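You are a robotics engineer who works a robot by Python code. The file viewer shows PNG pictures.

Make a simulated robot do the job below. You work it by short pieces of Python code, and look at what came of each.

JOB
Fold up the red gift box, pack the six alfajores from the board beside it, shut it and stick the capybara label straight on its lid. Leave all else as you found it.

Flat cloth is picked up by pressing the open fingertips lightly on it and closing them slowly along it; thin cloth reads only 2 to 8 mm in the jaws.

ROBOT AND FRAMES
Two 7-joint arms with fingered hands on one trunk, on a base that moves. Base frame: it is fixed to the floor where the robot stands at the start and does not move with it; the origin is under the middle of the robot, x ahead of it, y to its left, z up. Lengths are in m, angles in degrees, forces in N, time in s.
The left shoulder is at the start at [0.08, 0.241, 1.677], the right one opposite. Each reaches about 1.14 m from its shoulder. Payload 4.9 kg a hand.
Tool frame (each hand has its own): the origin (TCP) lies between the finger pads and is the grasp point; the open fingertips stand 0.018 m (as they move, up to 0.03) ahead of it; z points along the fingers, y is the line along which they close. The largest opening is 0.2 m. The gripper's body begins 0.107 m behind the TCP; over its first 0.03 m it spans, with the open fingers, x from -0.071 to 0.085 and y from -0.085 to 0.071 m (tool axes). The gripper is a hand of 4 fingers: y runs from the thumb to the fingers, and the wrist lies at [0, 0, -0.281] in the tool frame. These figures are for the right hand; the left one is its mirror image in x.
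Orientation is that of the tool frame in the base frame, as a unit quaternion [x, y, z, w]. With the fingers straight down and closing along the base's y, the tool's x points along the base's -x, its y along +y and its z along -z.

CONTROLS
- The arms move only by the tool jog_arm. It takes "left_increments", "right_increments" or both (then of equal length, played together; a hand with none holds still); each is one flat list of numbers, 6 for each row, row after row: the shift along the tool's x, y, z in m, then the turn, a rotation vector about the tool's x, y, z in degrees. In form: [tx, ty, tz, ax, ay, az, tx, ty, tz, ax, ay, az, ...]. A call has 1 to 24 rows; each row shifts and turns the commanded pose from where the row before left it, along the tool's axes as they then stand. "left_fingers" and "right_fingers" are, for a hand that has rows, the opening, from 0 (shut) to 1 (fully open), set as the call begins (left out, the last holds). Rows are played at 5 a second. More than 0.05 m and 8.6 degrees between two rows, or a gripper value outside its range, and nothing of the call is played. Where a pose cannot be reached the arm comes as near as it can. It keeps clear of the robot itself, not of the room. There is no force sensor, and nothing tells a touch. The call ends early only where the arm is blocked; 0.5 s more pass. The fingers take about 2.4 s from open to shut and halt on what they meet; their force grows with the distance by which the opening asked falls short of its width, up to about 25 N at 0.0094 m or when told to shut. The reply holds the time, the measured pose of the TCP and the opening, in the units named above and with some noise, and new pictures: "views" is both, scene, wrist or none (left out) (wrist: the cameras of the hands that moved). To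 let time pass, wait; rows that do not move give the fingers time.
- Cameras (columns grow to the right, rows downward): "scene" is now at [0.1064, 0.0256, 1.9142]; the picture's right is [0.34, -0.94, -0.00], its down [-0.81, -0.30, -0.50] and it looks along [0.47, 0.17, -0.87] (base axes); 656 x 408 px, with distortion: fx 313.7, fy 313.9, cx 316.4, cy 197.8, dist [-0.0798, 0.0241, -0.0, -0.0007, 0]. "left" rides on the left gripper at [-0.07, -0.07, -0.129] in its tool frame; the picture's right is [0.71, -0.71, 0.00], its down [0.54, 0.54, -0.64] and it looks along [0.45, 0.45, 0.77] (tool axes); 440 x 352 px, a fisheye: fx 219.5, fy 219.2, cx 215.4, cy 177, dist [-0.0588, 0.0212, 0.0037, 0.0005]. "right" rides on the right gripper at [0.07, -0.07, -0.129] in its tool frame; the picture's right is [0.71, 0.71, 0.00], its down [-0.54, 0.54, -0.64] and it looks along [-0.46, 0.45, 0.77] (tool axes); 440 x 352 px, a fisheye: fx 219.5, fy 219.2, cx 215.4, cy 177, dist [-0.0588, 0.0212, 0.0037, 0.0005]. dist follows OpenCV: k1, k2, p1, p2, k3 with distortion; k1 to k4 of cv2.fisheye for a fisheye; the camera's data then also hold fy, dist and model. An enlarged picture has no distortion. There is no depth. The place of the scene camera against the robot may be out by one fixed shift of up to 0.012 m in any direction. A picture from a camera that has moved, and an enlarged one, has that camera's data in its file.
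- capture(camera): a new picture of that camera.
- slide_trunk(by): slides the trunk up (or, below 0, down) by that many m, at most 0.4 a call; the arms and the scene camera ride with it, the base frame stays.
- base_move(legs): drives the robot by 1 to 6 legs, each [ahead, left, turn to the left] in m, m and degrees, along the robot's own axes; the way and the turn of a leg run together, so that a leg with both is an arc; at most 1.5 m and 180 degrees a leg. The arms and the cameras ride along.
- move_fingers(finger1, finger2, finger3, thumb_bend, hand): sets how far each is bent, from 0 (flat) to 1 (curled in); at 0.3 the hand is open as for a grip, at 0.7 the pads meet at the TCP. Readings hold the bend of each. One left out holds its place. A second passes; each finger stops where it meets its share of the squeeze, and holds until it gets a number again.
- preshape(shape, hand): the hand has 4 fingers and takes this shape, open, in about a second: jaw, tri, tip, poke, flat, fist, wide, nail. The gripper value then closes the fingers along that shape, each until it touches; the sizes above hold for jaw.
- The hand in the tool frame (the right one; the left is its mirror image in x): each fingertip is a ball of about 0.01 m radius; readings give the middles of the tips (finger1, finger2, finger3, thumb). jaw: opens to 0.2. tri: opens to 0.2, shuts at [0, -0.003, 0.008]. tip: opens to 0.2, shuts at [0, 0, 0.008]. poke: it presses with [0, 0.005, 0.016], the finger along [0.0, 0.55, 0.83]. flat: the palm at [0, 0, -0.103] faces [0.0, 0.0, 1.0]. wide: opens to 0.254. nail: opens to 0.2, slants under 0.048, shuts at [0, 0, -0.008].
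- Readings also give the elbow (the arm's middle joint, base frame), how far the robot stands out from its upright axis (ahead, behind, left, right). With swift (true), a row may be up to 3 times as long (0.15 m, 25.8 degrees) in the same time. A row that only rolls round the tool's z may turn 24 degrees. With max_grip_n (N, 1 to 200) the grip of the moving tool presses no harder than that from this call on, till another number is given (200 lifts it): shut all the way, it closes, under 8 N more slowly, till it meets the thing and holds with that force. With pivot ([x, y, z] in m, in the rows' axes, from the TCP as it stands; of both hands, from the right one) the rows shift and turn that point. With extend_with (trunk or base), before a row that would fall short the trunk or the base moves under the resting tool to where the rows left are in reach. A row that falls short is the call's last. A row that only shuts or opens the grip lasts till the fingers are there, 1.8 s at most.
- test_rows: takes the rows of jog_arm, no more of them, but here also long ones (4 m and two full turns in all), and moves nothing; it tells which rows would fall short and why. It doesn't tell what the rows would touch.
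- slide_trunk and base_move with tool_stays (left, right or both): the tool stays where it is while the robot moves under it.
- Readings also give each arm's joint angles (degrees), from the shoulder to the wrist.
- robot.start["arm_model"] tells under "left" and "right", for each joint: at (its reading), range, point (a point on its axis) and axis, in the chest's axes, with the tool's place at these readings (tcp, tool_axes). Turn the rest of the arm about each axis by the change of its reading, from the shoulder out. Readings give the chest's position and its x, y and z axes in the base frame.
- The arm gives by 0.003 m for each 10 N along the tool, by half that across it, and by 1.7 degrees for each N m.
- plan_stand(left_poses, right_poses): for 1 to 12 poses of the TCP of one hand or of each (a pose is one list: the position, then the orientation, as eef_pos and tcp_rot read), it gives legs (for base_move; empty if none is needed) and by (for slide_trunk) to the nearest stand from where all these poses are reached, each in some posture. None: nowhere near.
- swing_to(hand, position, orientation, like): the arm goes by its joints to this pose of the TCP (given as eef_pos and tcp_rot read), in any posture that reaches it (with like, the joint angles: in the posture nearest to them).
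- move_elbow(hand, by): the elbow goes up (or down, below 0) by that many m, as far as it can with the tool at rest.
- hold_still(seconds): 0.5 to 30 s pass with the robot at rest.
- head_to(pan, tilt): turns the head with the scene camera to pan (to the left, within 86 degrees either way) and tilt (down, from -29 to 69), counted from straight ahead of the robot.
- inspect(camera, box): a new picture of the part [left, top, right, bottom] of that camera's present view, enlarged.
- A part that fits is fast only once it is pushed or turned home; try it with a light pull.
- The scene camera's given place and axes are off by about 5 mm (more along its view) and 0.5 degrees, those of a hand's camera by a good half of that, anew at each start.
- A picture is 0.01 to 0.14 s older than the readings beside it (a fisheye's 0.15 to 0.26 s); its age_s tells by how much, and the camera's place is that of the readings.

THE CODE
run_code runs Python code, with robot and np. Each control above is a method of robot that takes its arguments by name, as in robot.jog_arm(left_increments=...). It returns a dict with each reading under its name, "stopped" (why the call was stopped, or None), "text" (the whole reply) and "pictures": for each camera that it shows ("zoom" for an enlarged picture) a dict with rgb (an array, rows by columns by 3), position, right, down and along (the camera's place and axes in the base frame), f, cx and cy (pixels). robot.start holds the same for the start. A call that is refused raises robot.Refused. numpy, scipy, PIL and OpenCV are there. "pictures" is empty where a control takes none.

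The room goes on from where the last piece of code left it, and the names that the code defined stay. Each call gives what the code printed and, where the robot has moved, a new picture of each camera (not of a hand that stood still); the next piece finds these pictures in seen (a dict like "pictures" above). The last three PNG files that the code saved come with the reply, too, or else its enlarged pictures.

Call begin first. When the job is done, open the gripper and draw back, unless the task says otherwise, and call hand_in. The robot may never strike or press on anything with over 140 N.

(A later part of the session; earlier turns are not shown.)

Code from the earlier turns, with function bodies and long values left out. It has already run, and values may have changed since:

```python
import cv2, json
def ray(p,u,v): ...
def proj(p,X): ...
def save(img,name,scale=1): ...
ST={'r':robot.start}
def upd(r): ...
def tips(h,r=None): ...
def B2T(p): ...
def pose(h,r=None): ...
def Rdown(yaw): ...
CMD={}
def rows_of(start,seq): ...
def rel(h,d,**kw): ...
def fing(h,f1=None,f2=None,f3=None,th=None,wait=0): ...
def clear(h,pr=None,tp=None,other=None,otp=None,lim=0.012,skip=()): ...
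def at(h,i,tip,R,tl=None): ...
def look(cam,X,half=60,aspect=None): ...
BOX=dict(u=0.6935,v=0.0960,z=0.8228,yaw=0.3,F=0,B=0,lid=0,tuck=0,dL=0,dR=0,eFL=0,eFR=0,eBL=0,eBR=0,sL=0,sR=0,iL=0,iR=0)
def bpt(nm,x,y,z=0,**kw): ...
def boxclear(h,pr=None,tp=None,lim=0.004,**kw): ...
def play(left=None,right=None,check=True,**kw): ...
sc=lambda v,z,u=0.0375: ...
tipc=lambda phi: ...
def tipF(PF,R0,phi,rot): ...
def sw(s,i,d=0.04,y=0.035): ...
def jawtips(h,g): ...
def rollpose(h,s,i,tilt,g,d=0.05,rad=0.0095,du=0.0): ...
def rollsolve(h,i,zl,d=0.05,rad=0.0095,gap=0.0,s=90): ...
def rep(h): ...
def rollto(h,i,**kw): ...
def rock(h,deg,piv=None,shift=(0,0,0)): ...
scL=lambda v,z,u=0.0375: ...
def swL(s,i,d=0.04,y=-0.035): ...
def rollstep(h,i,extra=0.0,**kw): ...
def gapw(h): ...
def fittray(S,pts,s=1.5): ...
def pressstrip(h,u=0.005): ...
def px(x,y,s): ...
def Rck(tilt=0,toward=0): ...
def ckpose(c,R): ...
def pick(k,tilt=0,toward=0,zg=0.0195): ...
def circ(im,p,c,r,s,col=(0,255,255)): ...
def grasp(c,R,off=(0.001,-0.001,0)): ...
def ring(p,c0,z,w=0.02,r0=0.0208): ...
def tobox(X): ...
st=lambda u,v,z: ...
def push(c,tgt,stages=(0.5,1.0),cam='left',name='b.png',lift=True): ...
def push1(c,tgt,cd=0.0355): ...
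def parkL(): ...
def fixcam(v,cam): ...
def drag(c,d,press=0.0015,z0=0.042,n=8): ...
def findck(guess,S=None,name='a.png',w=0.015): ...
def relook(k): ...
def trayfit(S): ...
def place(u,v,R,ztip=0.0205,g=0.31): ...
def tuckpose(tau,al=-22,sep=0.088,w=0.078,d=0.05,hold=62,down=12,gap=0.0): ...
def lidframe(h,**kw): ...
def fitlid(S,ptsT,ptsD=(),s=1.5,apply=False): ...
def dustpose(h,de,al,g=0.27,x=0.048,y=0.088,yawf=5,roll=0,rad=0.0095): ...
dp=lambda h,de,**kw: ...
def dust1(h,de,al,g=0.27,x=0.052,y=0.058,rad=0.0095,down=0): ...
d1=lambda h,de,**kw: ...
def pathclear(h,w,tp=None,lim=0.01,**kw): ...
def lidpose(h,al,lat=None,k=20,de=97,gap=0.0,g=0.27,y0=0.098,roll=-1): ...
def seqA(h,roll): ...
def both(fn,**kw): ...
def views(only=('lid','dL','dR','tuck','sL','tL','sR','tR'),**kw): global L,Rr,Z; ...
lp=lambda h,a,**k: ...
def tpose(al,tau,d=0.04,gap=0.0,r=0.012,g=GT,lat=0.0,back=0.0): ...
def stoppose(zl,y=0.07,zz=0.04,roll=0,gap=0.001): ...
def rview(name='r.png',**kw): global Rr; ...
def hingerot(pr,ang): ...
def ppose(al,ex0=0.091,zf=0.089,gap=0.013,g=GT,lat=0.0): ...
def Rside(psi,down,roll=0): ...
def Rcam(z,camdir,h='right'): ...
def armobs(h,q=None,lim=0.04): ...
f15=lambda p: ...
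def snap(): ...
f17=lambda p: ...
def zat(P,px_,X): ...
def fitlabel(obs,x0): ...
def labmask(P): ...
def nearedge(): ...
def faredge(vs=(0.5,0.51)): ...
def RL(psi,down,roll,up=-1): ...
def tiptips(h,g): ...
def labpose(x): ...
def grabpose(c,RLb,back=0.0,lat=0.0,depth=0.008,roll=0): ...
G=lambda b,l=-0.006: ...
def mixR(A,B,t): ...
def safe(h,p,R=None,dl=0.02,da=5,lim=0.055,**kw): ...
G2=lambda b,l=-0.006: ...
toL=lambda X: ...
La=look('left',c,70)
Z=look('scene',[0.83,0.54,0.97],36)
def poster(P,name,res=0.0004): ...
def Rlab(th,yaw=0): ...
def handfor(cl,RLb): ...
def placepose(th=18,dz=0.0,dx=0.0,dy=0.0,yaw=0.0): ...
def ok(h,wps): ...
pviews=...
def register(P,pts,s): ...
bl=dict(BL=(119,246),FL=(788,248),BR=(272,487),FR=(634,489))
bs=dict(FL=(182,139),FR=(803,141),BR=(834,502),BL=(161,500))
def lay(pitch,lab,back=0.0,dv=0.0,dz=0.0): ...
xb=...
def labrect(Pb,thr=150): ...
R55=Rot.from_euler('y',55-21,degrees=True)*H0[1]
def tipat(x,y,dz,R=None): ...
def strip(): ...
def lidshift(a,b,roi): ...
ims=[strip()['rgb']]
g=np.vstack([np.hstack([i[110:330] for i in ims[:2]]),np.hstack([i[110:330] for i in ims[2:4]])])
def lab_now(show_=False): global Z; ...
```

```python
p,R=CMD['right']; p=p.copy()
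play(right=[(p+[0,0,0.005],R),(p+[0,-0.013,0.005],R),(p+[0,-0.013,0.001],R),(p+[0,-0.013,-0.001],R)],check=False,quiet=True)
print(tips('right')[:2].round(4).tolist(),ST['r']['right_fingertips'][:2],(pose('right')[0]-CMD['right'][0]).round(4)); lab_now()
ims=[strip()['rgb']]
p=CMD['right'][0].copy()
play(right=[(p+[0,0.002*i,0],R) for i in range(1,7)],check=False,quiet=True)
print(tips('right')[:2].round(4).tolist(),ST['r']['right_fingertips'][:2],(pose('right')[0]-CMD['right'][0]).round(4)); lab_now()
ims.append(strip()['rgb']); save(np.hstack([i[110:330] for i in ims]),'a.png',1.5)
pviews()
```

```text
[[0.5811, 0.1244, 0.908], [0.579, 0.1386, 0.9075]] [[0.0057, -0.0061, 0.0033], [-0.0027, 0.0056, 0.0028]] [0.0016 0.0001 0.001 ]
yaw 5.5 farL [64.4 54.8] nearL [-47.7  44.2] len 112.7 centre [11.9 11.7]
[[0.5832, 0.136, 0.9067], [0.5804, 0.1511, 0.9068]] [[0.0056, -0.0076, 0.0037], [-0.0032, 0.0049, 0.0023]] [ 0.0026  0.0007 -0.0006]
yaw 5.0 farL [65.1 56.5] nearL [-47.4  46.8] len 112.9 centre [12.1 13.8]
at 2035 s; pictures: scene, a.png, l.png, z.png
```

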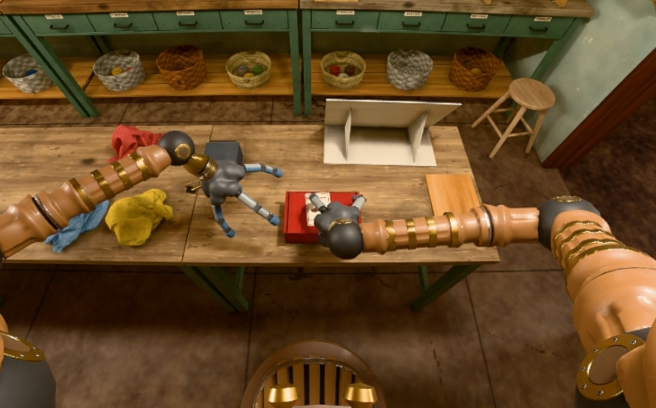

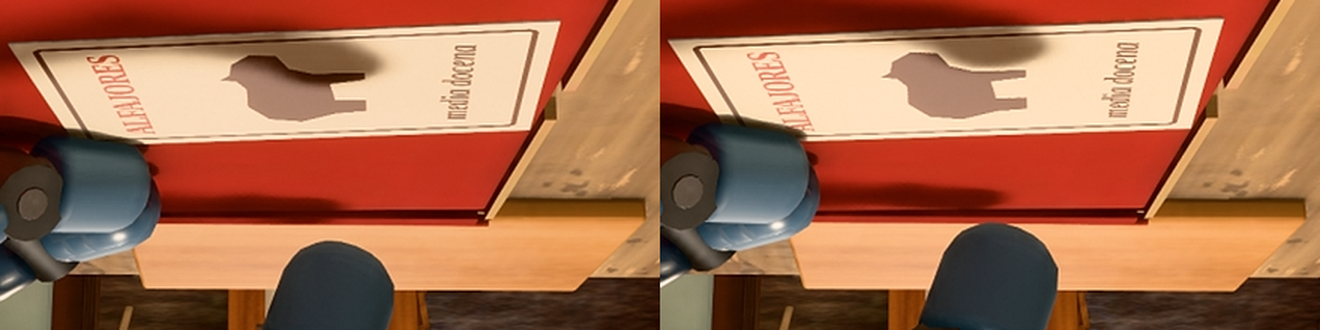

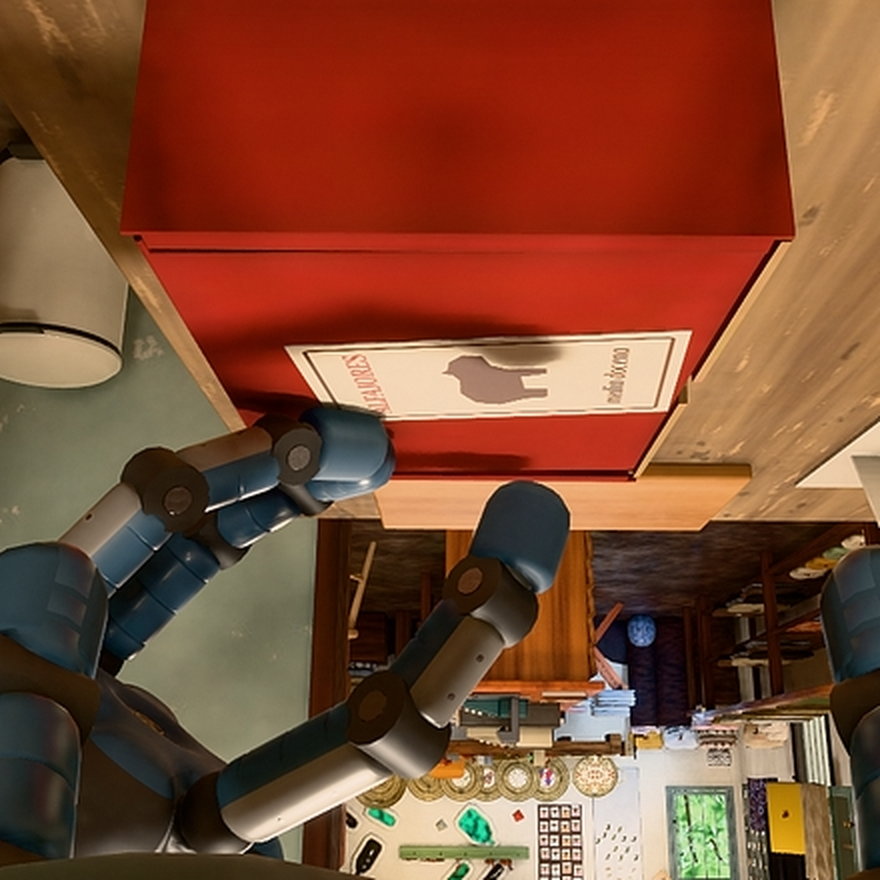

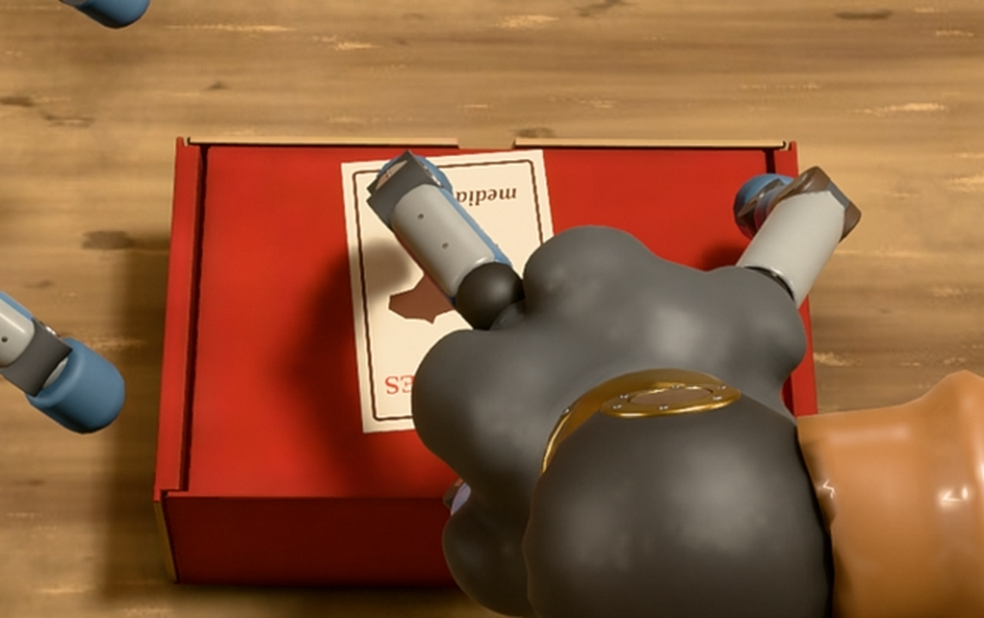

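```python
p,R=CMD['right']; p=p.copy()
play(right=[(p+[0,-0.003,0.002],R),(p+[0,-0.005,0.012],R),(p+[-0.08,-0.01,0.04],R)],check=False,quiet=True)
pviews()
print(CMD['left'][0],CMD['left'][1].as_matrix().round(2),tips('left').round(3),La['position'],ST['r']['left_joint angles'],B2T(np.array(ST['r']['left_elbow'])))
```

```text
[0.615 0.385 0.945] [[ 0.71 -0.71  0.  ]
 [-0.61 -0.61 -0.5 ]
 [ 0.35  0.35 -0.87]] [[0.537 0.447 0.9  ]
 [0.537 0.314 0.977]
 [0.692 0.313 0.977]
 [0.692 0.448 0.9  ]] [0.6121 0.5298 1.0065] [66.4, 60.9, -108.5, 102.5, 81.5, -60.8, -99.3] [0.2954 0.7792 1.2805]
at 2037 s; pictures: scene, right, l.png, z.png
```

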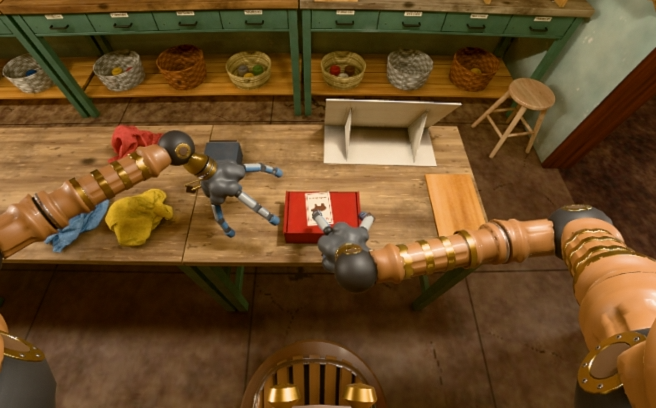

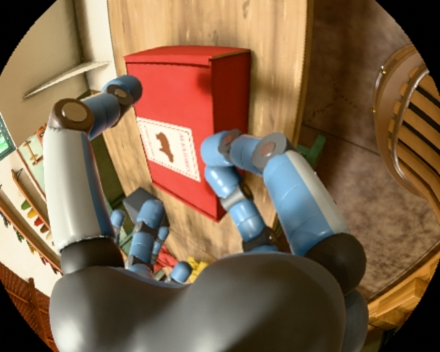

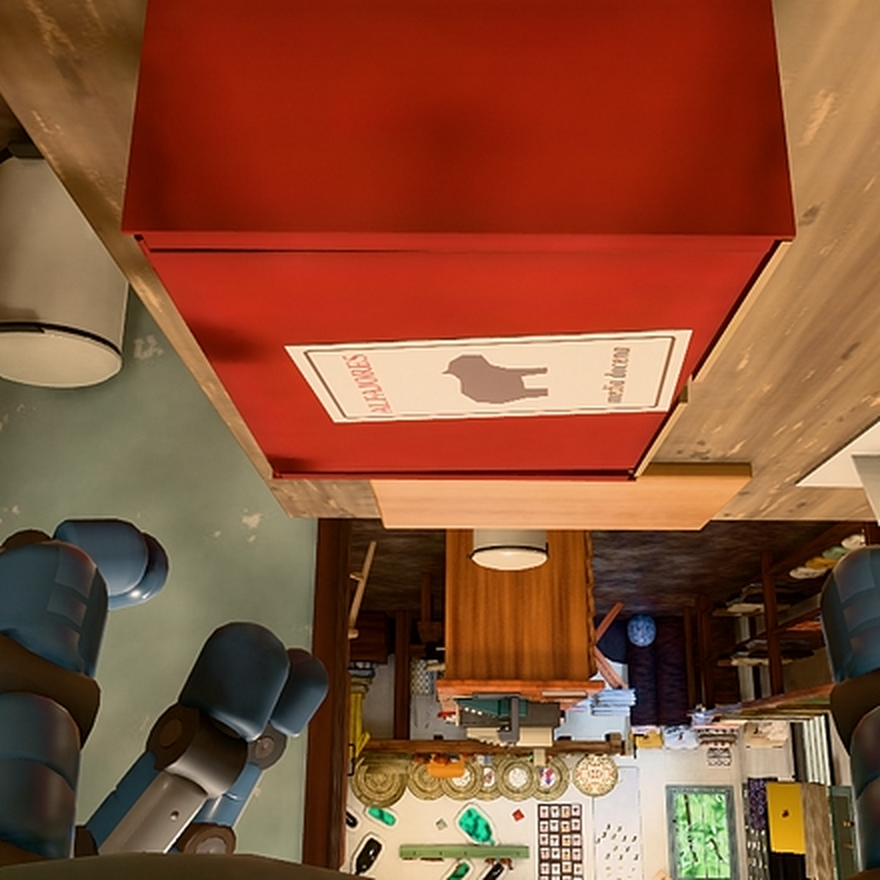

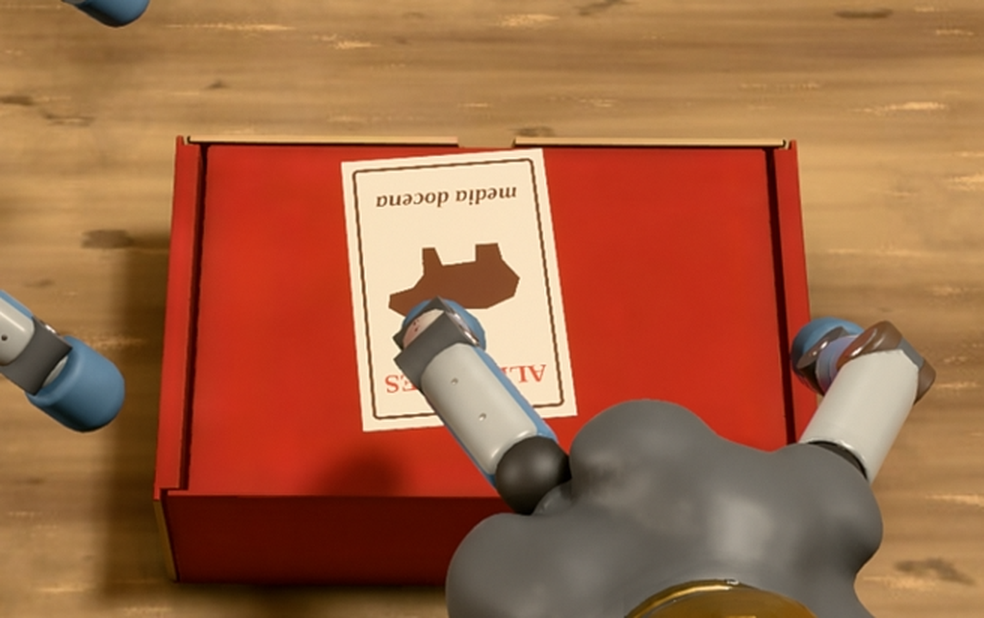

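```python
bs={'FL':(176,136),'FR':(797,141),'BR':(826,502),'BL':(153,497)}
bl={'BL':(121,234),'FL':(795,238),'BR':(271,477),'FR':(634,479)}
BOX['v']+=0.0026; BOX['yaw']-=0.25
Lb=register(La,bl,2); Sb=register(Z,bs,1.5)
xb=fitlabel([(Lb,'farL',693,330,2),(Lb,'farR',667,411,2),(Lb,'nearL',284,346,2),(Lb,'nearR',333,422,2),(Sb,'farL',341,162,1.5),(Sb,'farR',542,148.5,1.5),(Sb,'nearR',577,415,1.5),(Sb,'nearL',363,431,1.5)],xb)
lab_now()
RL0=CMD['left'][1]
play(left=[((0.59,0.39,0.95),RL0)],lf=0.05,grip=12); upd(robot.hold_still(seconds=2.5))
print(ST['r']['left_fingertips'],tips('left').round(4))
for v in (0.34,0.325,0.32,0.315):
    pr=(np.array([0.585,v,0.878]),RL0); print(v,boxclear('left',pr,lim=0.02),clear('left',pr,skip=('box',)))
print(ok('left',[((0.585,0.35,0.90),RL0),((0.585,0.315,0.878),RL0)]))
```

```text
shift [ 0.0015 -0.0015  0.0017 -0.095 ] res [0.8 0.6 0.6 0.8]
shift [ 0.0019 -0.001  -0.0048 -0.2016] res [0.7 0.8 0.7 0.7]
c [0.0121 0.0117 0.0747] ypr [5.1 0.9 0. ] res [0.1 0.1 0.1 0.1 0.3 0.4 0.  0.1]
{'nearR': [-0.0413, -0.0312, 0.0757], 'nearL': [-0.048, 0.0445, 0.0757], 'farR': [0.0723, -0.0211, 0.0738], 'farL': [0.0655, 0.0546, 0.0738]}
yaw 5.3 farL [64.7 54.3] nearL [-47.8  44. ] len 112.9 centre [11.9 11.3]
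left at [0.5892 0.389  0.9503] err [-0.0008 -0.001   0.0003] 0.3 deg
[[-0.0098, -0.001, 0.0057], [0.0003, 0.0107, 0.006], [0.0092, -0.0005, 0.0056], [-0.0003, -0.0131, 0.0066]] [[0.5835 0.3942 0.9408]
 [0.5824 0.3807 0.9483]
 [0.5966 0.3823 0.9478]
 [0.5987 0.3954 0.9391]]
0.34 {} {}
0.325 {'B:f2': 0.019, 'eBL:f2': 0.009, 'eBL:f3': 0.012, 'eBL:f2T': 0.01, 'eBL:f3T': 0.012, 'lid:f2': 0.016, 'lid:f3': 0.017, 'lid:f2T': 0.019, 'dL:f2': 0.016, 'dL:f3': 0.017, 'dL:f2T': 0.017, 'dL:f3T': 0.019, 'sL:f2': 0.007, 'sL:f3': 0.008, 'sL:f2T': 0.008, 'sL:f3T': 0.01, 'tL:f2': 0.007, 'tL:f3': 0.008, 'tL:f2T': 0.012, 'tL:f3T': 0.013, 'iL:f2': 0.012, 'iL:f3': 0.014, 'iL:f2T': 0.014, 'iL:f3T': 0.016} {}
0.32 {'B:f2': 0.016, 'eFL:f3': 0.019, 'eBL:f2': 0.005, 'eBL:f3': 0.007, 'eBL:f1T': 0.019, 'eBL:f2T': 0.005, 'eBL:f3T': 0.007, 'lid:f2': 0.011, 'lid:f3': 0.012, 'lid:f2T': 0.015, 'lid:f3T': 0.016, 'dL:f2': 0.011, 'dL:f3': 0.012, 'dL:f2T': 0.012, 'dL:f3T': 0.014, 'sL:f2': 0.002, 'sL:f3': 0.003, 'sL:f1T': 0.017, 'sL:thT': 0.019, 'sL:f2T': 0.003, 'sL:f3T': 0.005, 'tL:f2': 0.002, 'tL:f3': 0.003, 'tL:f2T': 0.008, 'tL:f3T': 0.009, 'iL:f2': 0.007, 'iL:f3': 0.009, 'iL:f2T': 0.009, 'iL:f3T': 0.011} {}
0.315 {'B:f2': 0.014, 'eFL:f3': 0.017, 'eFL:f3T': 0.018, 'eBL:f2': -0.0, 'eBL:f3': 0.003, 'eBL:f1T': 0.014, 'eBL:thT': 0.016, 'eBL:f2T': 0.0, 'eBL:f3T': 0.002, 'lid:f2': 0.006, 'lid:f3': 0.007, 'lid:f2T': 0.01, 'lid:f3T': 0.011, 'dL:f2': 0.006, 'dL:f3': 0.007, 'dL:f2T': 0.007, 'dL:f3T': 0.009, 'sL:f2': -0.003, 'sL:f3': -0.002, 'sL:f1T': 0.012, 'sL:thT': 0.014, 'sL:f2T': -0.002, 'sL:f3T': -0.0, 'tL:f2': -0.003, 'tL:f3': -0.002, 'tL:f2T': 0.005, 'tL:f3T': 0.005, 'iL:f2': 0.003, 'iL:f3': 0.004, 'iL:f1T': 0.018, 'iL:thT': 0.02, 'iL:f2T': 0.004, 'iL:f3T': 0.006} {}
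True
at 2040 s; pictures: scene, left, 2695_zoom.png
```

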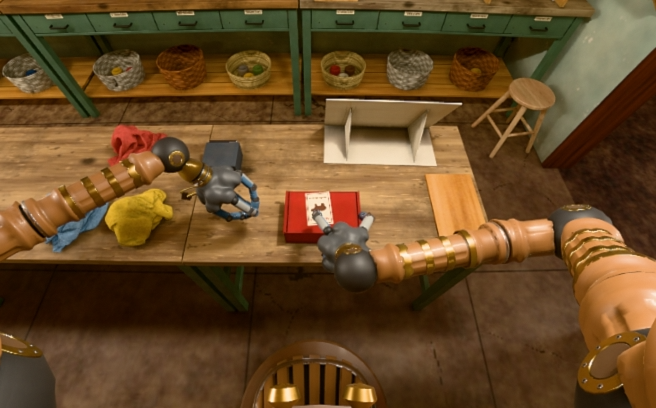

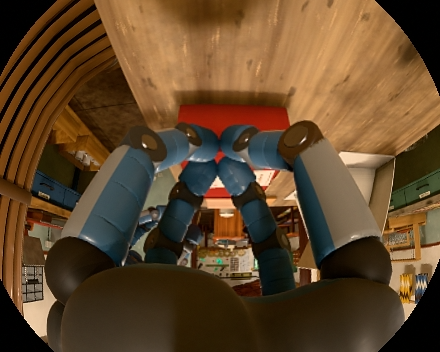

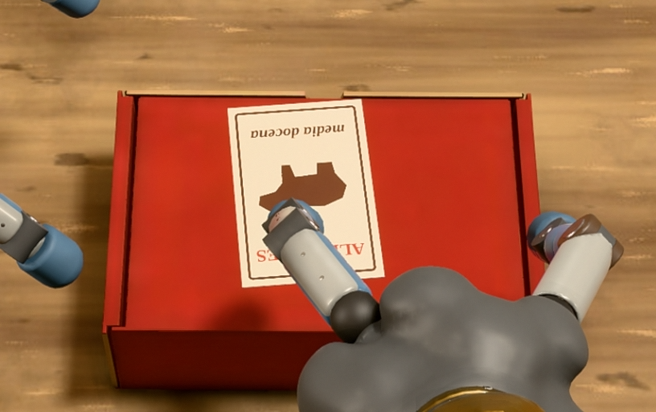

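```python
play(left=[((0.585,0.35,0.90),RL0),((0.585,0.328,0.882),RL0),((0.585,0.321,0.882),RL0)],check=False)
def boxshift(A,B):
    f=lambda P: P['rgb'][70:125,480:560,1].astype(np.float32)
    return np.round(cv2.phaseCorrelate(f(A),f(B),cv2.createHanningWindow((80,55),cv2.CV_32F))[0],2)
Z0=look('scene',[0.615,0.18,0.9],36)
for i in range(5):
    rel('left',[0,-0.0012,0],check=False,quiet=True); Z=look('scene',[0.615,0.18,0.9],36); s=boxshift(Z0,Z); print(pose('left')[0].round(4),s,ST['r']['left_fingertips'][1])
    if s[0]>0.6: break
save(Z['rgb'],'z.png',1.5); print(armobs('left',lim=0.1))
```

```text
left at [0.5838 0.3226 0.884 ] err [-0.0012  0.0016  0.002 ] 0.2 deg
[0.5857 0.3211 0.8835] [-3.53  0.71] [-0.0004, 0.0141, 0.0085]
[0.586  0.32   0.8825] [-1.43  0.26] [-0.0001, 0.0146, 0.0078]
[0.5857 0.3202 0.883 ] [ 4.75 -0.97] [-0.0001, 0.0146, 0.0078]
{}
at 2043 s; pictures: scene, left, z.png
```

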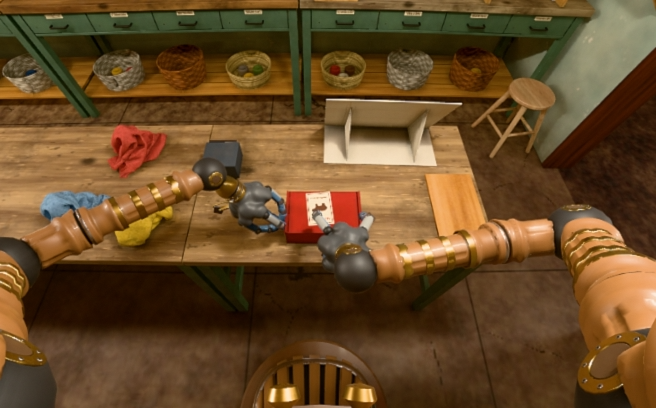

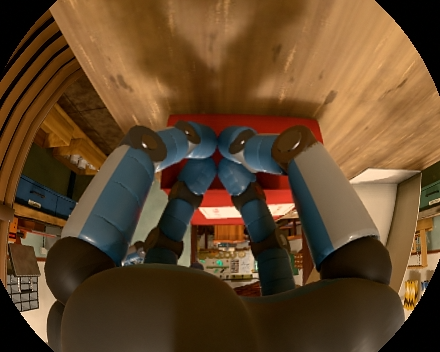

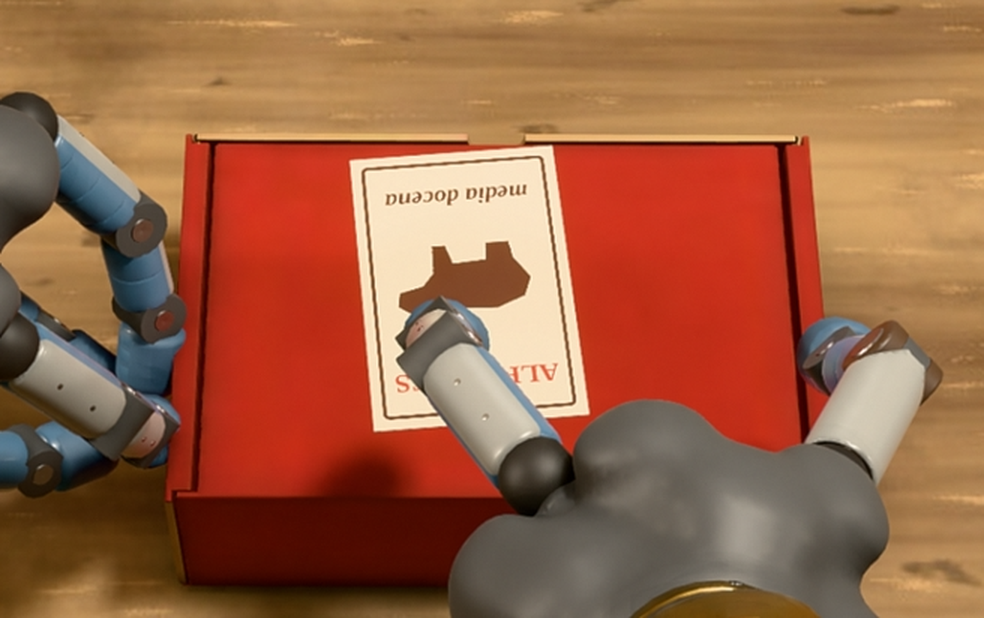

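```python
import io,contextlib
def up3(P): return cv2.resize(np.ascontiguousarray(P['rgb']),None,fx=3,fy=3,interpolation=cv2.INTER_CUBIC)
def redness(im): 
    im=im.astype(np.float32); return (im[...,0]-im[...,1])/(im[...,0]+im[...,1]+10)
REF=redness(up3(Z)); REFP={'FL':(186,134),'FR':(808,137),'BL':(165,500)}
def corners(P):
    I=redness(up3(P)); out={}
    for k,(a,b) in REFP.items():
        x,y=int(a*2),int(b*2); T=REF[y-24:y+24,x-24:x+24]; x0,y0=max(x-110,0),max(y-110,0)
        m=cv2.matchTemplate(I[y0:y+110,x0:x+110],T,cv2.TM_CCOEFF_NORMED); _,sc,_,(i,j)=cv2.minMaxLoc(m)
        if sc>0.8: out[k]=((x0+i+24)/2,(y0+j+24)/2)
    return out
def lab_now(ymin=0.025):
    global Z,Sb
    Z=look('scene',[0.615,0.18,0.9],36); cs_=corners(Z)
    with contextlib.redirect_stdout(io.StringIO()): Pb=register(Z,cs_,1.5)
    Sb=Pb; im=up3(Z).astype(float)
    m=((im[...,1]/(im[...,0]+1)>0.62)&(im[...,0]>120)&(im[...,2]/(im[...,0]+1)<0.9)).astype(np.uint8)
    ring=np.array([[-0.07,ymin,0.076],[0.072,ymin,0.0735],[0.072,0.085,0.0735],[-0.07,0.085,0.076]])
    k=np.zeros_like(m); cv2.fillPoly(k,[np.round((proj(Pb,ring)+.5)*3-.5).astype(np.int32)],1); m&=k
    cs=cv2.findContours(m,cv2.RETR_EXTERNAL,cv2.CHAIN_APPROX_NONE)[0]; c=max(cs,key=cv2.contourArea)[:,0].astype(float)
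    def onlid(P,a,b,s,z0=0.0747,nx=0.012):
        o,d=ray(P,(a+.5)/s-.5,(b+.5)/s-.5); n=np.array([nx,0,1]); return (o+(z0-o@n)/(d@n)*d)[:2]
    Q=np.array([onlid(Pb,a,b,3) for a,b in c])*1000
    f=Q[(Q@[1,1]).argmax()]; n_=Q[(Q@[-1,1]).argmax()]; e=(f-n_)/np.linalg.norm(f-n_); nn=np.array([-e[1],e[0]])
    s=(Q-n_)@e; sel=(np.abs((Q-n_)@nn)<1.5)&(s>8)&(s<105); pf=np.polyfit(Q[sel,0],Q[sel,1],1); yaw=np.degrees(np.arctan(pf[0]))
    cen=(f+n_)/2-38*nn
    W={k:onlid(Z,*v,1.5,z0=0.8955+0.005,nx=0) for k,v in cs_.items()}
    bx=''
    if 'FL' in W and 'FR' in W:
        d=W['FL']-W['FR']; by=np.degrees(np.arctan2(d[1],d[0]))-90; mid=(W['FL']+W['FR'])/2
        bx='| box front mid %s yaw %.2f'%(mid.round(4),by)
    print('label yaw %.1f'%yaw,'farL',f.round(1),'nearL',n_.round(1),'len %.1f'%np.linalg.norm(f-n_),'centre',cen.round(1),bx,list(cs_))
    return yaw,cen
lab_now()
Sb=register(Z,corners(Z),1.5)
```

```text
label yaw 5.4 farL [64.9 55. ] nearL [-47.7  44.4] len 113.2 centre [12.2 11.8] | box front mid [0.6878 0.1787] yaw 0.19 ['FL', 'FR', 'BL']
shift [-0.0006  0.0019 -0.0001 -0.3909] res [0.2 0.1 0.2]
at 2043 s; pictures: 2714_zoom.png
```

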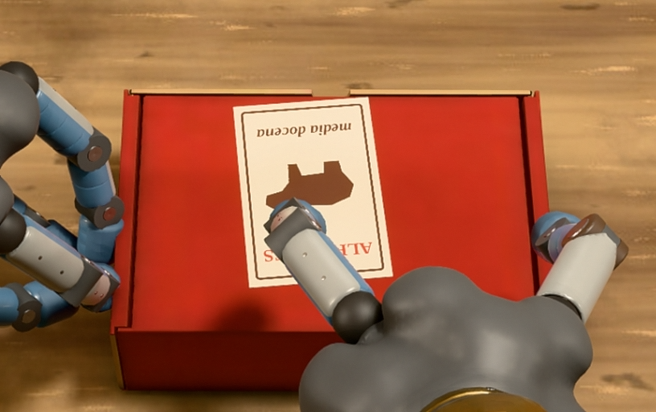

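```python
BOX['v']=0.1772; BOX['yaw']=0.1
def tipz(x,y,z,R=None): 
    q=bpt('base',x,y,0); return at('right',1,[q[0],q[1],z],R55 if R is None else R)
w=[tipz(-0.037,-0.04,0.93),tipz(-0.037,-0.04,0.91),tipz(-0.037,-0.04,0.9055)]
print(clear('right',tipz(-0.037,-0.02,0.9055),skip=('box',)))
if ok('right',w): play(right=w,check=False)
print(tips('right')[:2].round(4).tolist(),ST['r']['right_fingertips'][:2]); lab_now()
p,R=CMD['right']; p=p.copy()
play(right=[(p+[0,0.002*i,0],R) for i in range(1,6)],check=False,quiet=True)
print(tips('right')[:2].round(4).tolist(),ST['r']['right_fingertips'][:2],(pose('right')[0]-CMD['right'][0]).round(4)); lab_now()
p,R=CMD['right']; p=p.copy()
play(right=[(p+[0,0.0015*i,0],R) for i in range(1,5)],check=False,quiet=True)
print(tips('right')[:2].round(4).tolist(),ST['r']['right_fingertips'][:2],(pose('right')[0]-CMD['right'][0]).round(4)); lab_now()
save(Z['rgb'],'z.png',1.5); print(armobs('right',lim=0.1))
```

```text
{}
right at [0.5793 0.1316 0.9088] err [ 0.0022  0.0007 -0.0004] 0.3 deg
[[0.5812, 0.1222, 0.9064], [0.5799, 0.1384, 0.907]] [[0.0064, -0.0069, 0.0028], [-0.0042, 0.0053, 0.002]]
label yaw 5.3 farL [64.9 55. ] nearL [ 3.6 48.7] len 61.7 centre [38.1 14.1] | box front mid [0.6878 0.1785] yaw 0.25 ['FL', 'FR', 'BL']
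[[0.5816, 0.1319, 0.9061], [0.5799, 0.1475, 0.9058]] [[0.0061, -0.0077, 0.0028], [-0.0035, 0.0047, 0.0024]] [ 0.002   0.0007 -0.0012]
label yaw 5.4 farL [65. 55.] nearL [-47.5  44.4] len 113.0 centre [12.3 11.8] | box front mid [0.6879 0.1788] yaw 0.17 ['FL', 'FR', 'BL']
[[0.5798, 0.1383, 0.9059], [0.5781, 0.1539, 0.9056]] [[0.0061, -0.0077, 0.0028], [-0.0035, 0.0047, 0.0024]] [ 0.0002  0.0011 -0.0014]
label yaw 5.3 farL [65.1 54.8] nearL [-47.9  44.2] len 113.4 centre [12.2 11.7] | box front mid [0.6879 0.1786] yaw 0.19 ['FL', 'FR', 'BL']
{}
at 2047 s; pictures: scene, right, z.png
```

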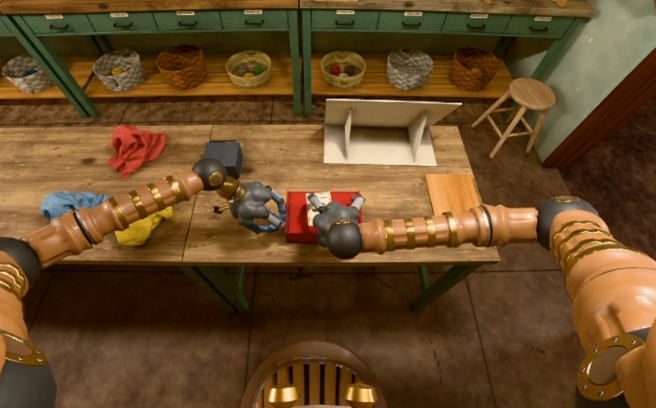

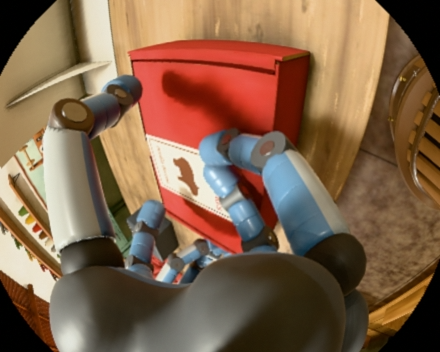

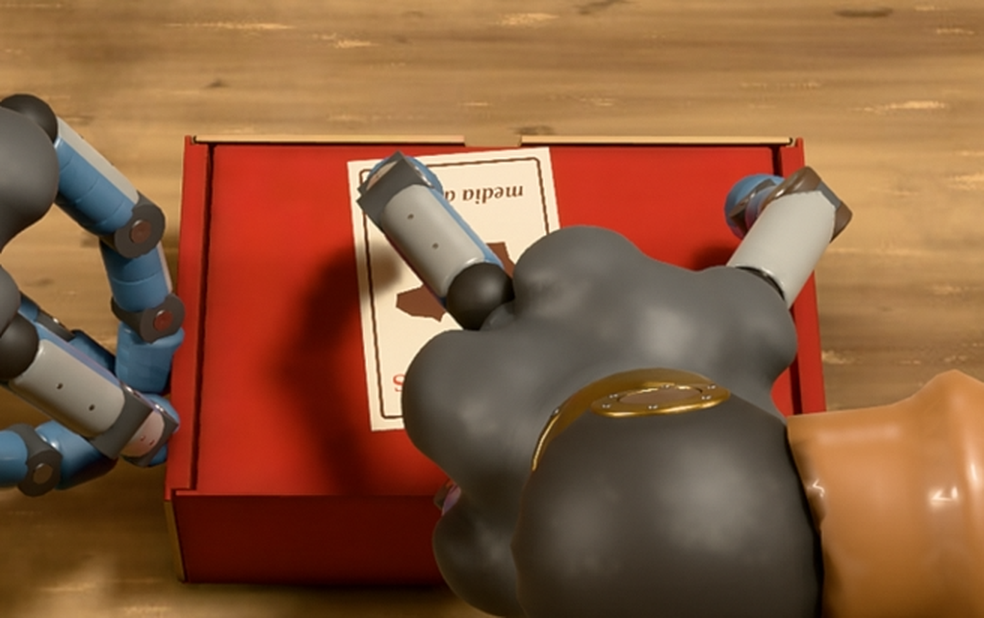

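```python
p,R=CMD['right']; p=p.copy()
play(right=[(p+[0,0,0.006],R),(p+[0,-0.02,0.025],R)],check=False,quiet=True)
fing('right',f1=0.67,f2=0.62,wait=1.5)
print(ST['r']['right_bend'],ST['r']['right_fingertips'][:2],tips('right').round(4))
t2=np.array(ST['r']['right_fingertips'][1]); t1=np.array(ST['r']['right_fingertips'][0])
def tipz(x,y,z,R=None): 
    q=bpt('base',x,y,0); return at('right',1,[q[0],q[1],z],R55 if R is None else R,tl=t2)
x=tipz(-0.037,-0.042,0.906); print(boxclear('right',x,lim=0.012))
play(right=[tipz(-0.037,-0.042,0.92),tipz(-0.037,-0.042,0.909)],check=False)
for z in (0.908,0.907,0.906,0.905,0.9042):
    play(right=[tipz(-0.037,-0.042,z)],check=False,quiet=True)
    d=np.array(ST['r']['right_fingertips'][1])-t2; print(z,tips('right')[1].round(4),'defl',(d*1000).round(1))
    if np.linalg.norm(d)>0.0012: break
lab_now(); save(Z['rgb'],'z.png',1.5)
```

```text
[0.67, 0.62, 0.4, 0.41] [[0.0167, -0.0002, 0.0083], [-0.0002, 0.0304, 0.0075]] [[0.5757 0.1163 0.9202]
 [0.5677 0.1501 0.9163]
 [0.6338 0.1864 0.9649]
 [0.6329 0.0665 0.961 ]]
{'lid:f1': 0.008, 'lid:f2': 0.004, 'lid:f1T': 0.005, 'lid:f2T': 0.001}
right at [0.591  0.1153 0.9241] err [ 0.0006  0.0026 -0.0027] 0.3 deg
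0.908 [0.5782 0.1374 0.9058] defl [0. 0. 0.]
0.907 [0.5781 0.1373 0.9058] defl [0. 0. 0.]
0.906 [0.5807 0.1364 0.9045] defl [ 0.1 -1.5  0.4]
label yaw 5.5 farL [65.1 54.4] nearL [-47.4  43.8] len 113.0 centre [12.4 11.3] | box front mid [0.6874 0.1788] yaw 0.47 ['FL', 'FR', 'BL']
at 2053 s; pictures: scene, right, z.png
```

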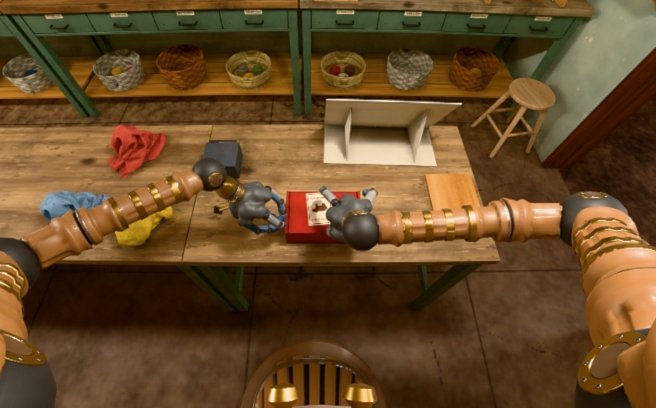

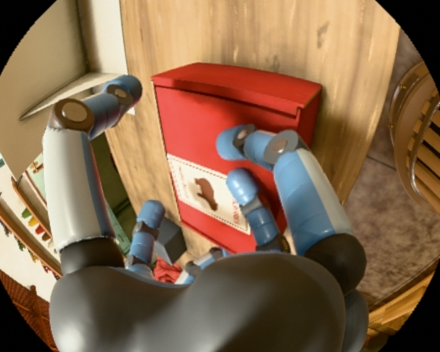

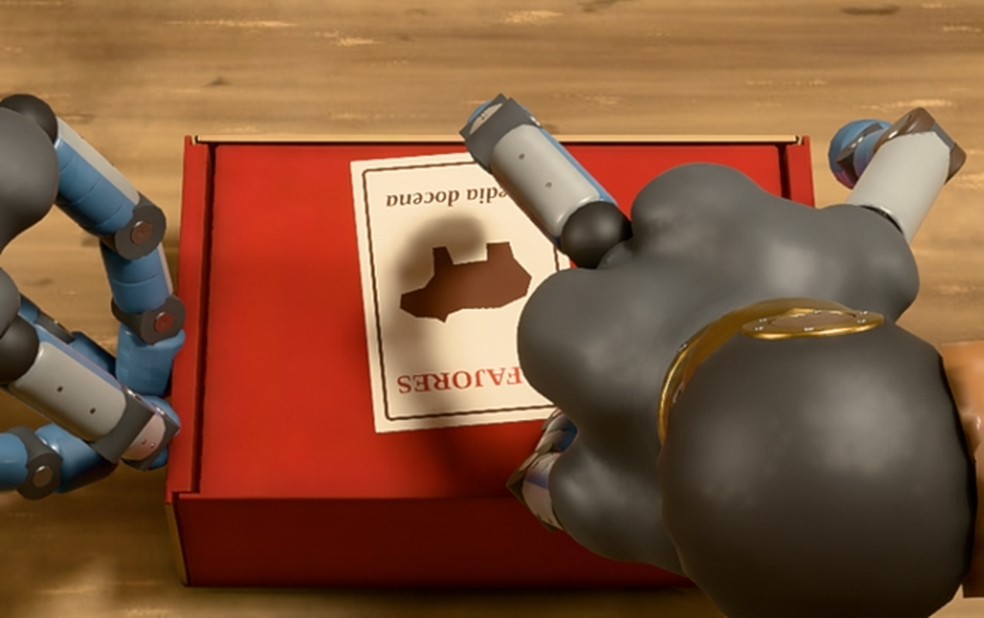

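```python
for i in range(6):
    rel('right',[0,0.003,-0.0003],check=False,quiet=True)
    d=np.array(ST['r']['right_fingertips'][1])-t2; t=tips('right')[1]; print(t.round(4),'y %.1f'%((t[1]-BOX['v'])*1000),'defl',(d*1000).round(1)); y_,c_=lab_now()
    if y_<1: break
save(Z['rgb'],'z.png',1.5)
```

```text
[0.5801 0.1358 0.9071] y -41.4 defl [ 1.6 -2.7 -0.8]
label yaw 5.5 farL [64.9 54.6] nearL [-47.4  44.1] len 112.8 centre [12.3 11.5] | box front mid [0.6874 0.1788] yaw 0.45 ['FL', 'FR', 'BL']
[0.5814 0.1427 0.9058] y -34.5 defl [-1.6 -2.2  0.9]
label yaw 5.5 farL [65.  54.5] nearL [-47.5  43.9] len 113.0 centre [12.3 11.4] | box front mid [0.6874 0.1786] yaw 0.47 ['FL', 'FR', 'BL']
[0.5795 0.1439 0.9055] y -33.3 defl [ 0.9 -2.3  0.3]
label yaw 5.4 farL [64.7 53.9] nearL [-47.9  43.6] len 113.0 centre [11.8 10.9]  ['FL', 'BL']
[0.5799 0.1447 0.9064] y -32.5 defl [ 0.4 -3.3 -1. ]
label yaw 5.4 farL [64.7 53.9] nearL [-47.9  43.6] len 113.1 centre [11.8 10.9]  ['FL', 'BL']
[0.5815 0.1543 0.9062] y -22.9 defl [-2.6 -0.5  0.4]
label yaw 9.2 farL [66.3 51.9] nearL [-42.5  36.2] len 110.0 centre [17.3  6.5] | box front mid [0.6862 0.1832] yaw -0.15 ['FL', 'FR', 'BL']
[0.5808 0.1529 0.9065] y -24.3 defl [ 0.7 -3.5 -0.9]
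label yaw 8.9 farL [64.2 54.1] nearL [-41.8  39. ] len 107.1 centre [16.6  8.9]  ['FL', 'BL']
at 2057 s; pictures: scene, right, z.png
```

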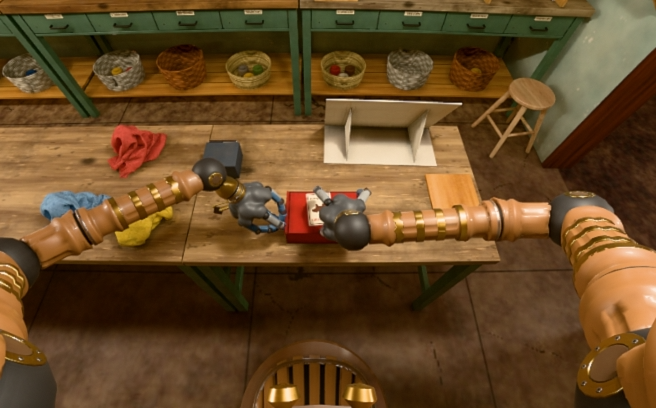

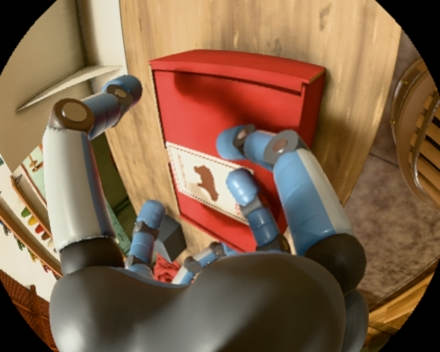

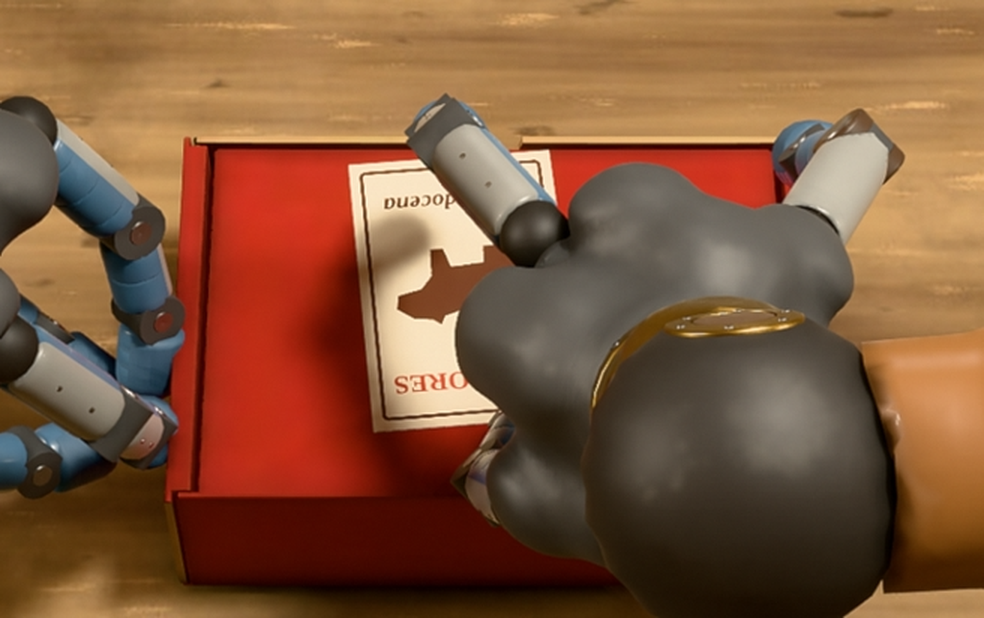

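```python
p,R=CMD['right']; p=p.copy()
play(right=[(p+[0,-0.002,0.004],R),(p+[0,-0.004,0.015],R),(p+[-0.10,-0.05,0.05],R)],check=False,quiet=True)
play(left=[((0.585,0.35,0.90),RL0),((0.615,0.39,0.95),RL0)],check=False)
play(left=[((0.615,0.385,0.945),RL0)],lf=1.0); upd(robot.hold_still(seconds=2.5))
lab_now(); pviews()
```

```text
left at [0.6157 0.3919 0.95  ] err [0.0007 0.0019 0.    ] 0.3 deg
left at [0.6155 0.386  0.9459] err [0.0005 0.001  0.0009] 0.3 deg
label yaw 5.4 farL [64.1 54.1] nearL [-47.5  43.8] len 112.0 centre [11.8 11.1] | box front mid [0.6874 0.179 ] yaw 0.52 ['FL', 'FR', 'BL']
at 2064 s; pictures: scene, right, left, l.png, z.png
```

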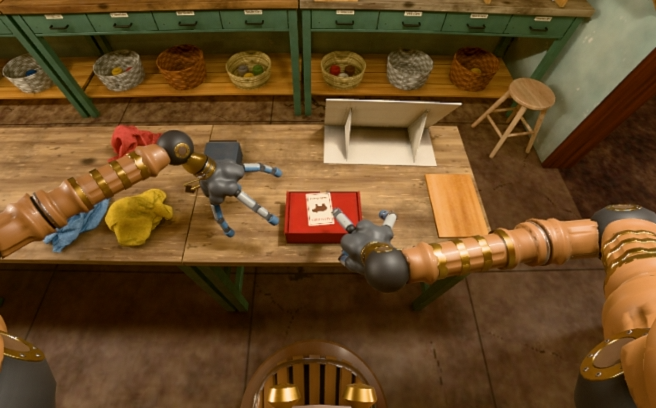

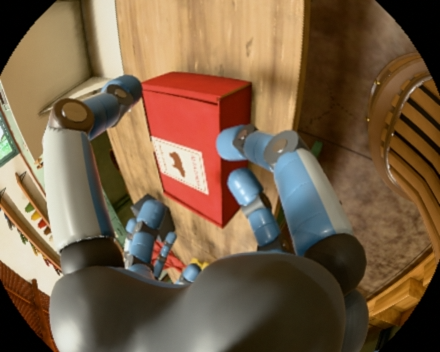

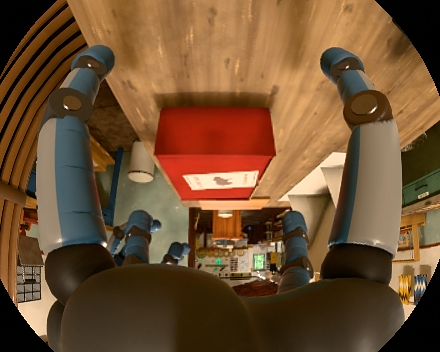

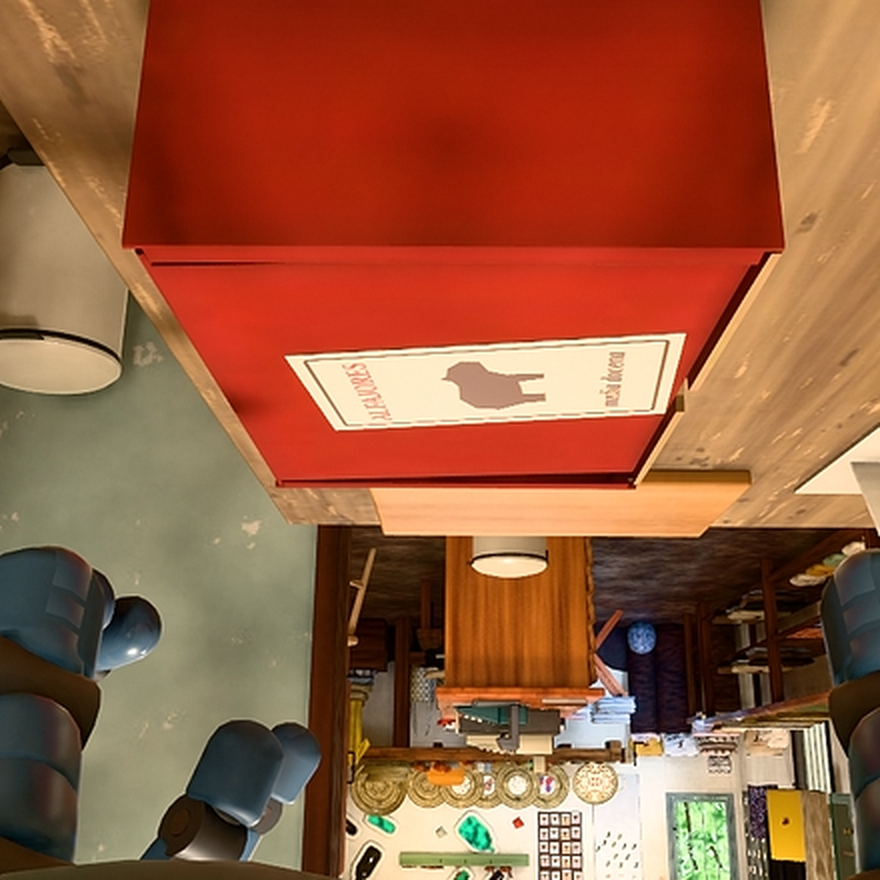

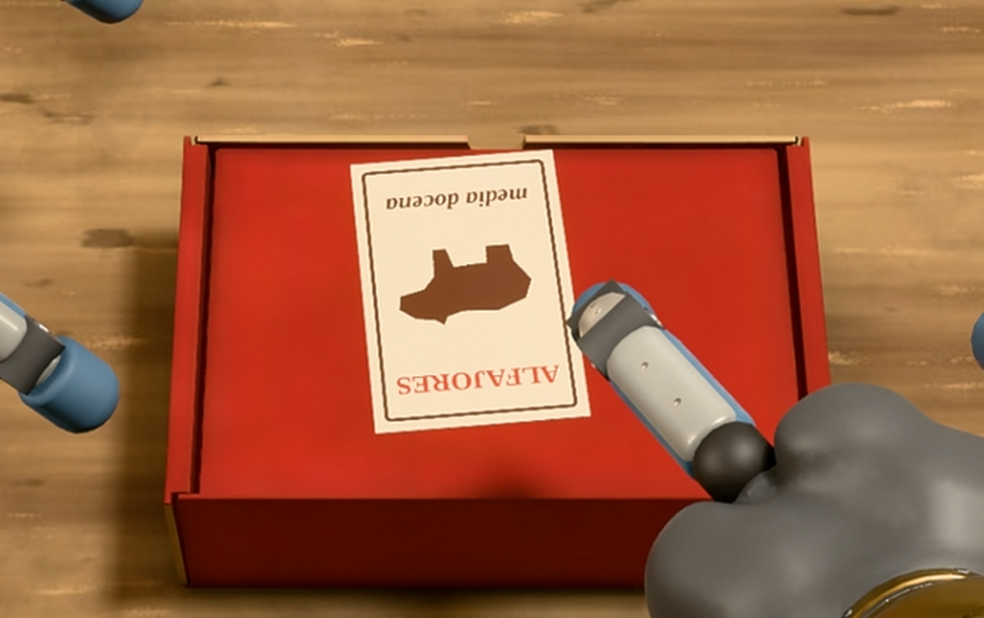

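```python
bl={'BL':(122,246),'FL':(784,250),'BR':(275,487),'FR':(634,489)}; bs={'FL':(184,136),'FR':(808,137),'BL':(165,502)}
Lb=register(La,bl,2); Sb=register(Z,bs,1.5)
xb=fitlabel([(Lb,'farL',686,333,2),(Lb,'farR',666,413,2),(Lb,'nearL',285,355,2),(Lb,'nearR',335,431,2),(Sb,'farL',350,164,1.5),(Sb,'farR',553,149,1.5),(Sb,'nearR',591,416,1.5),(Sb,'nearL',375,434,1.5)],xb)
print(CMD['right'][0],ST['r']['right_joint angles'])
for yaw in (0,90,180,-90,45,135,-135,-45):
    R=Rdown(yaw); p=np.array([0.58,0.14,0.99])
    t=robot.test_rows(right_increments=rows_of(CMD['right'],[(CMD['right'][0]+[0,0,0.05],CMD['right'][1]),(p,R),(p-[0,0,0.08],R)]))['text']; print(yaw,np.degrees((R*CMD['right'][1].inv()).magnitude()).round(0),t[:150])
```

```text
shift [ 0.0016 -0.0008  0.0003 -0.2857] res [0.1 0.1 0.  0.1]
shift [ 0.0005 -0.0011 -0.0021 -0.3338] res [0.4 0.2 0.3]
c [0.0123 0.0114 0.0731] ypr [ 5.3  1.8 -0.2] res [0.3 0.2 0.3 0.2 0.1 0.1 0.1 0.1]
{'nearR': [-0.0409, -0.0318, 0.075], 'nearL': [-0.048, 0.0439, 0.0747], 'farR': [0.0725, -0.0212, 0.0714], 'farL': [0.0655, 0.0545, 0.0711]}
[0.4903 0.0807 0.972 ] [54.2, 62.1, -136.8, 136.7, 1.3, -88.3, -33.8]
0 136.0 every row is in reach
right fingertips at the last pose, as now bent (base frame): [[0.598, 0.077, 0.901], [0.625, 0.057, 0.901], [0.584, -0.024, 0.9]
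90 56.0 every row is in reach
right fingertips at the last pose, as now bent (base frame): [[0.579, 0.063, 0.901], [0.599, 0.09, 0.901], [0.68, 0.049, 0.901],
180 58.0 every row is in reach
right fingertips at the last pose, as now bent (base frame): [[0.593, 0.044, 0.901], [0.566, 0.064, 0.901], [0.607, 0.145, 0.901
-90 138.0 right hand would fall short: row 2, 3 (row 2: joint 3, 7 at its end (1 is at the shoulder); short by 0.004 m and 5.0 degrees; another posture of the a
45 95.0 every row is in reach
right fingertips at the last pose, as now bent (base frame): [[0.585, 0.074, 0.901], [0.619, 0.079, 0.901], [0.647, -0.007, 0.90
135 36.0 every row is in reach
right fingertips at the last pose, as now bent (base frame): [[0.582, 0.05, 0.901], [0.577, 0.084, 0.901], [0.663, 0.112, 0.901]
-135 96.0 every row is in reach
right fingertips at the last pose, as now bent (base frame): [[0.606, 0.047, 0.901], [0.572, 0.042, 0.901], [0.544, 0.128, 0.901
-45 179.0 every row is in reach
right fingertips at the last pose, as now bent (base frame): [[0.609, 0.071, 0.901], [0.614, 0.037, 0.901], [0.528, 0.009, 0.9],
at 2064 s; pictures: scene
```

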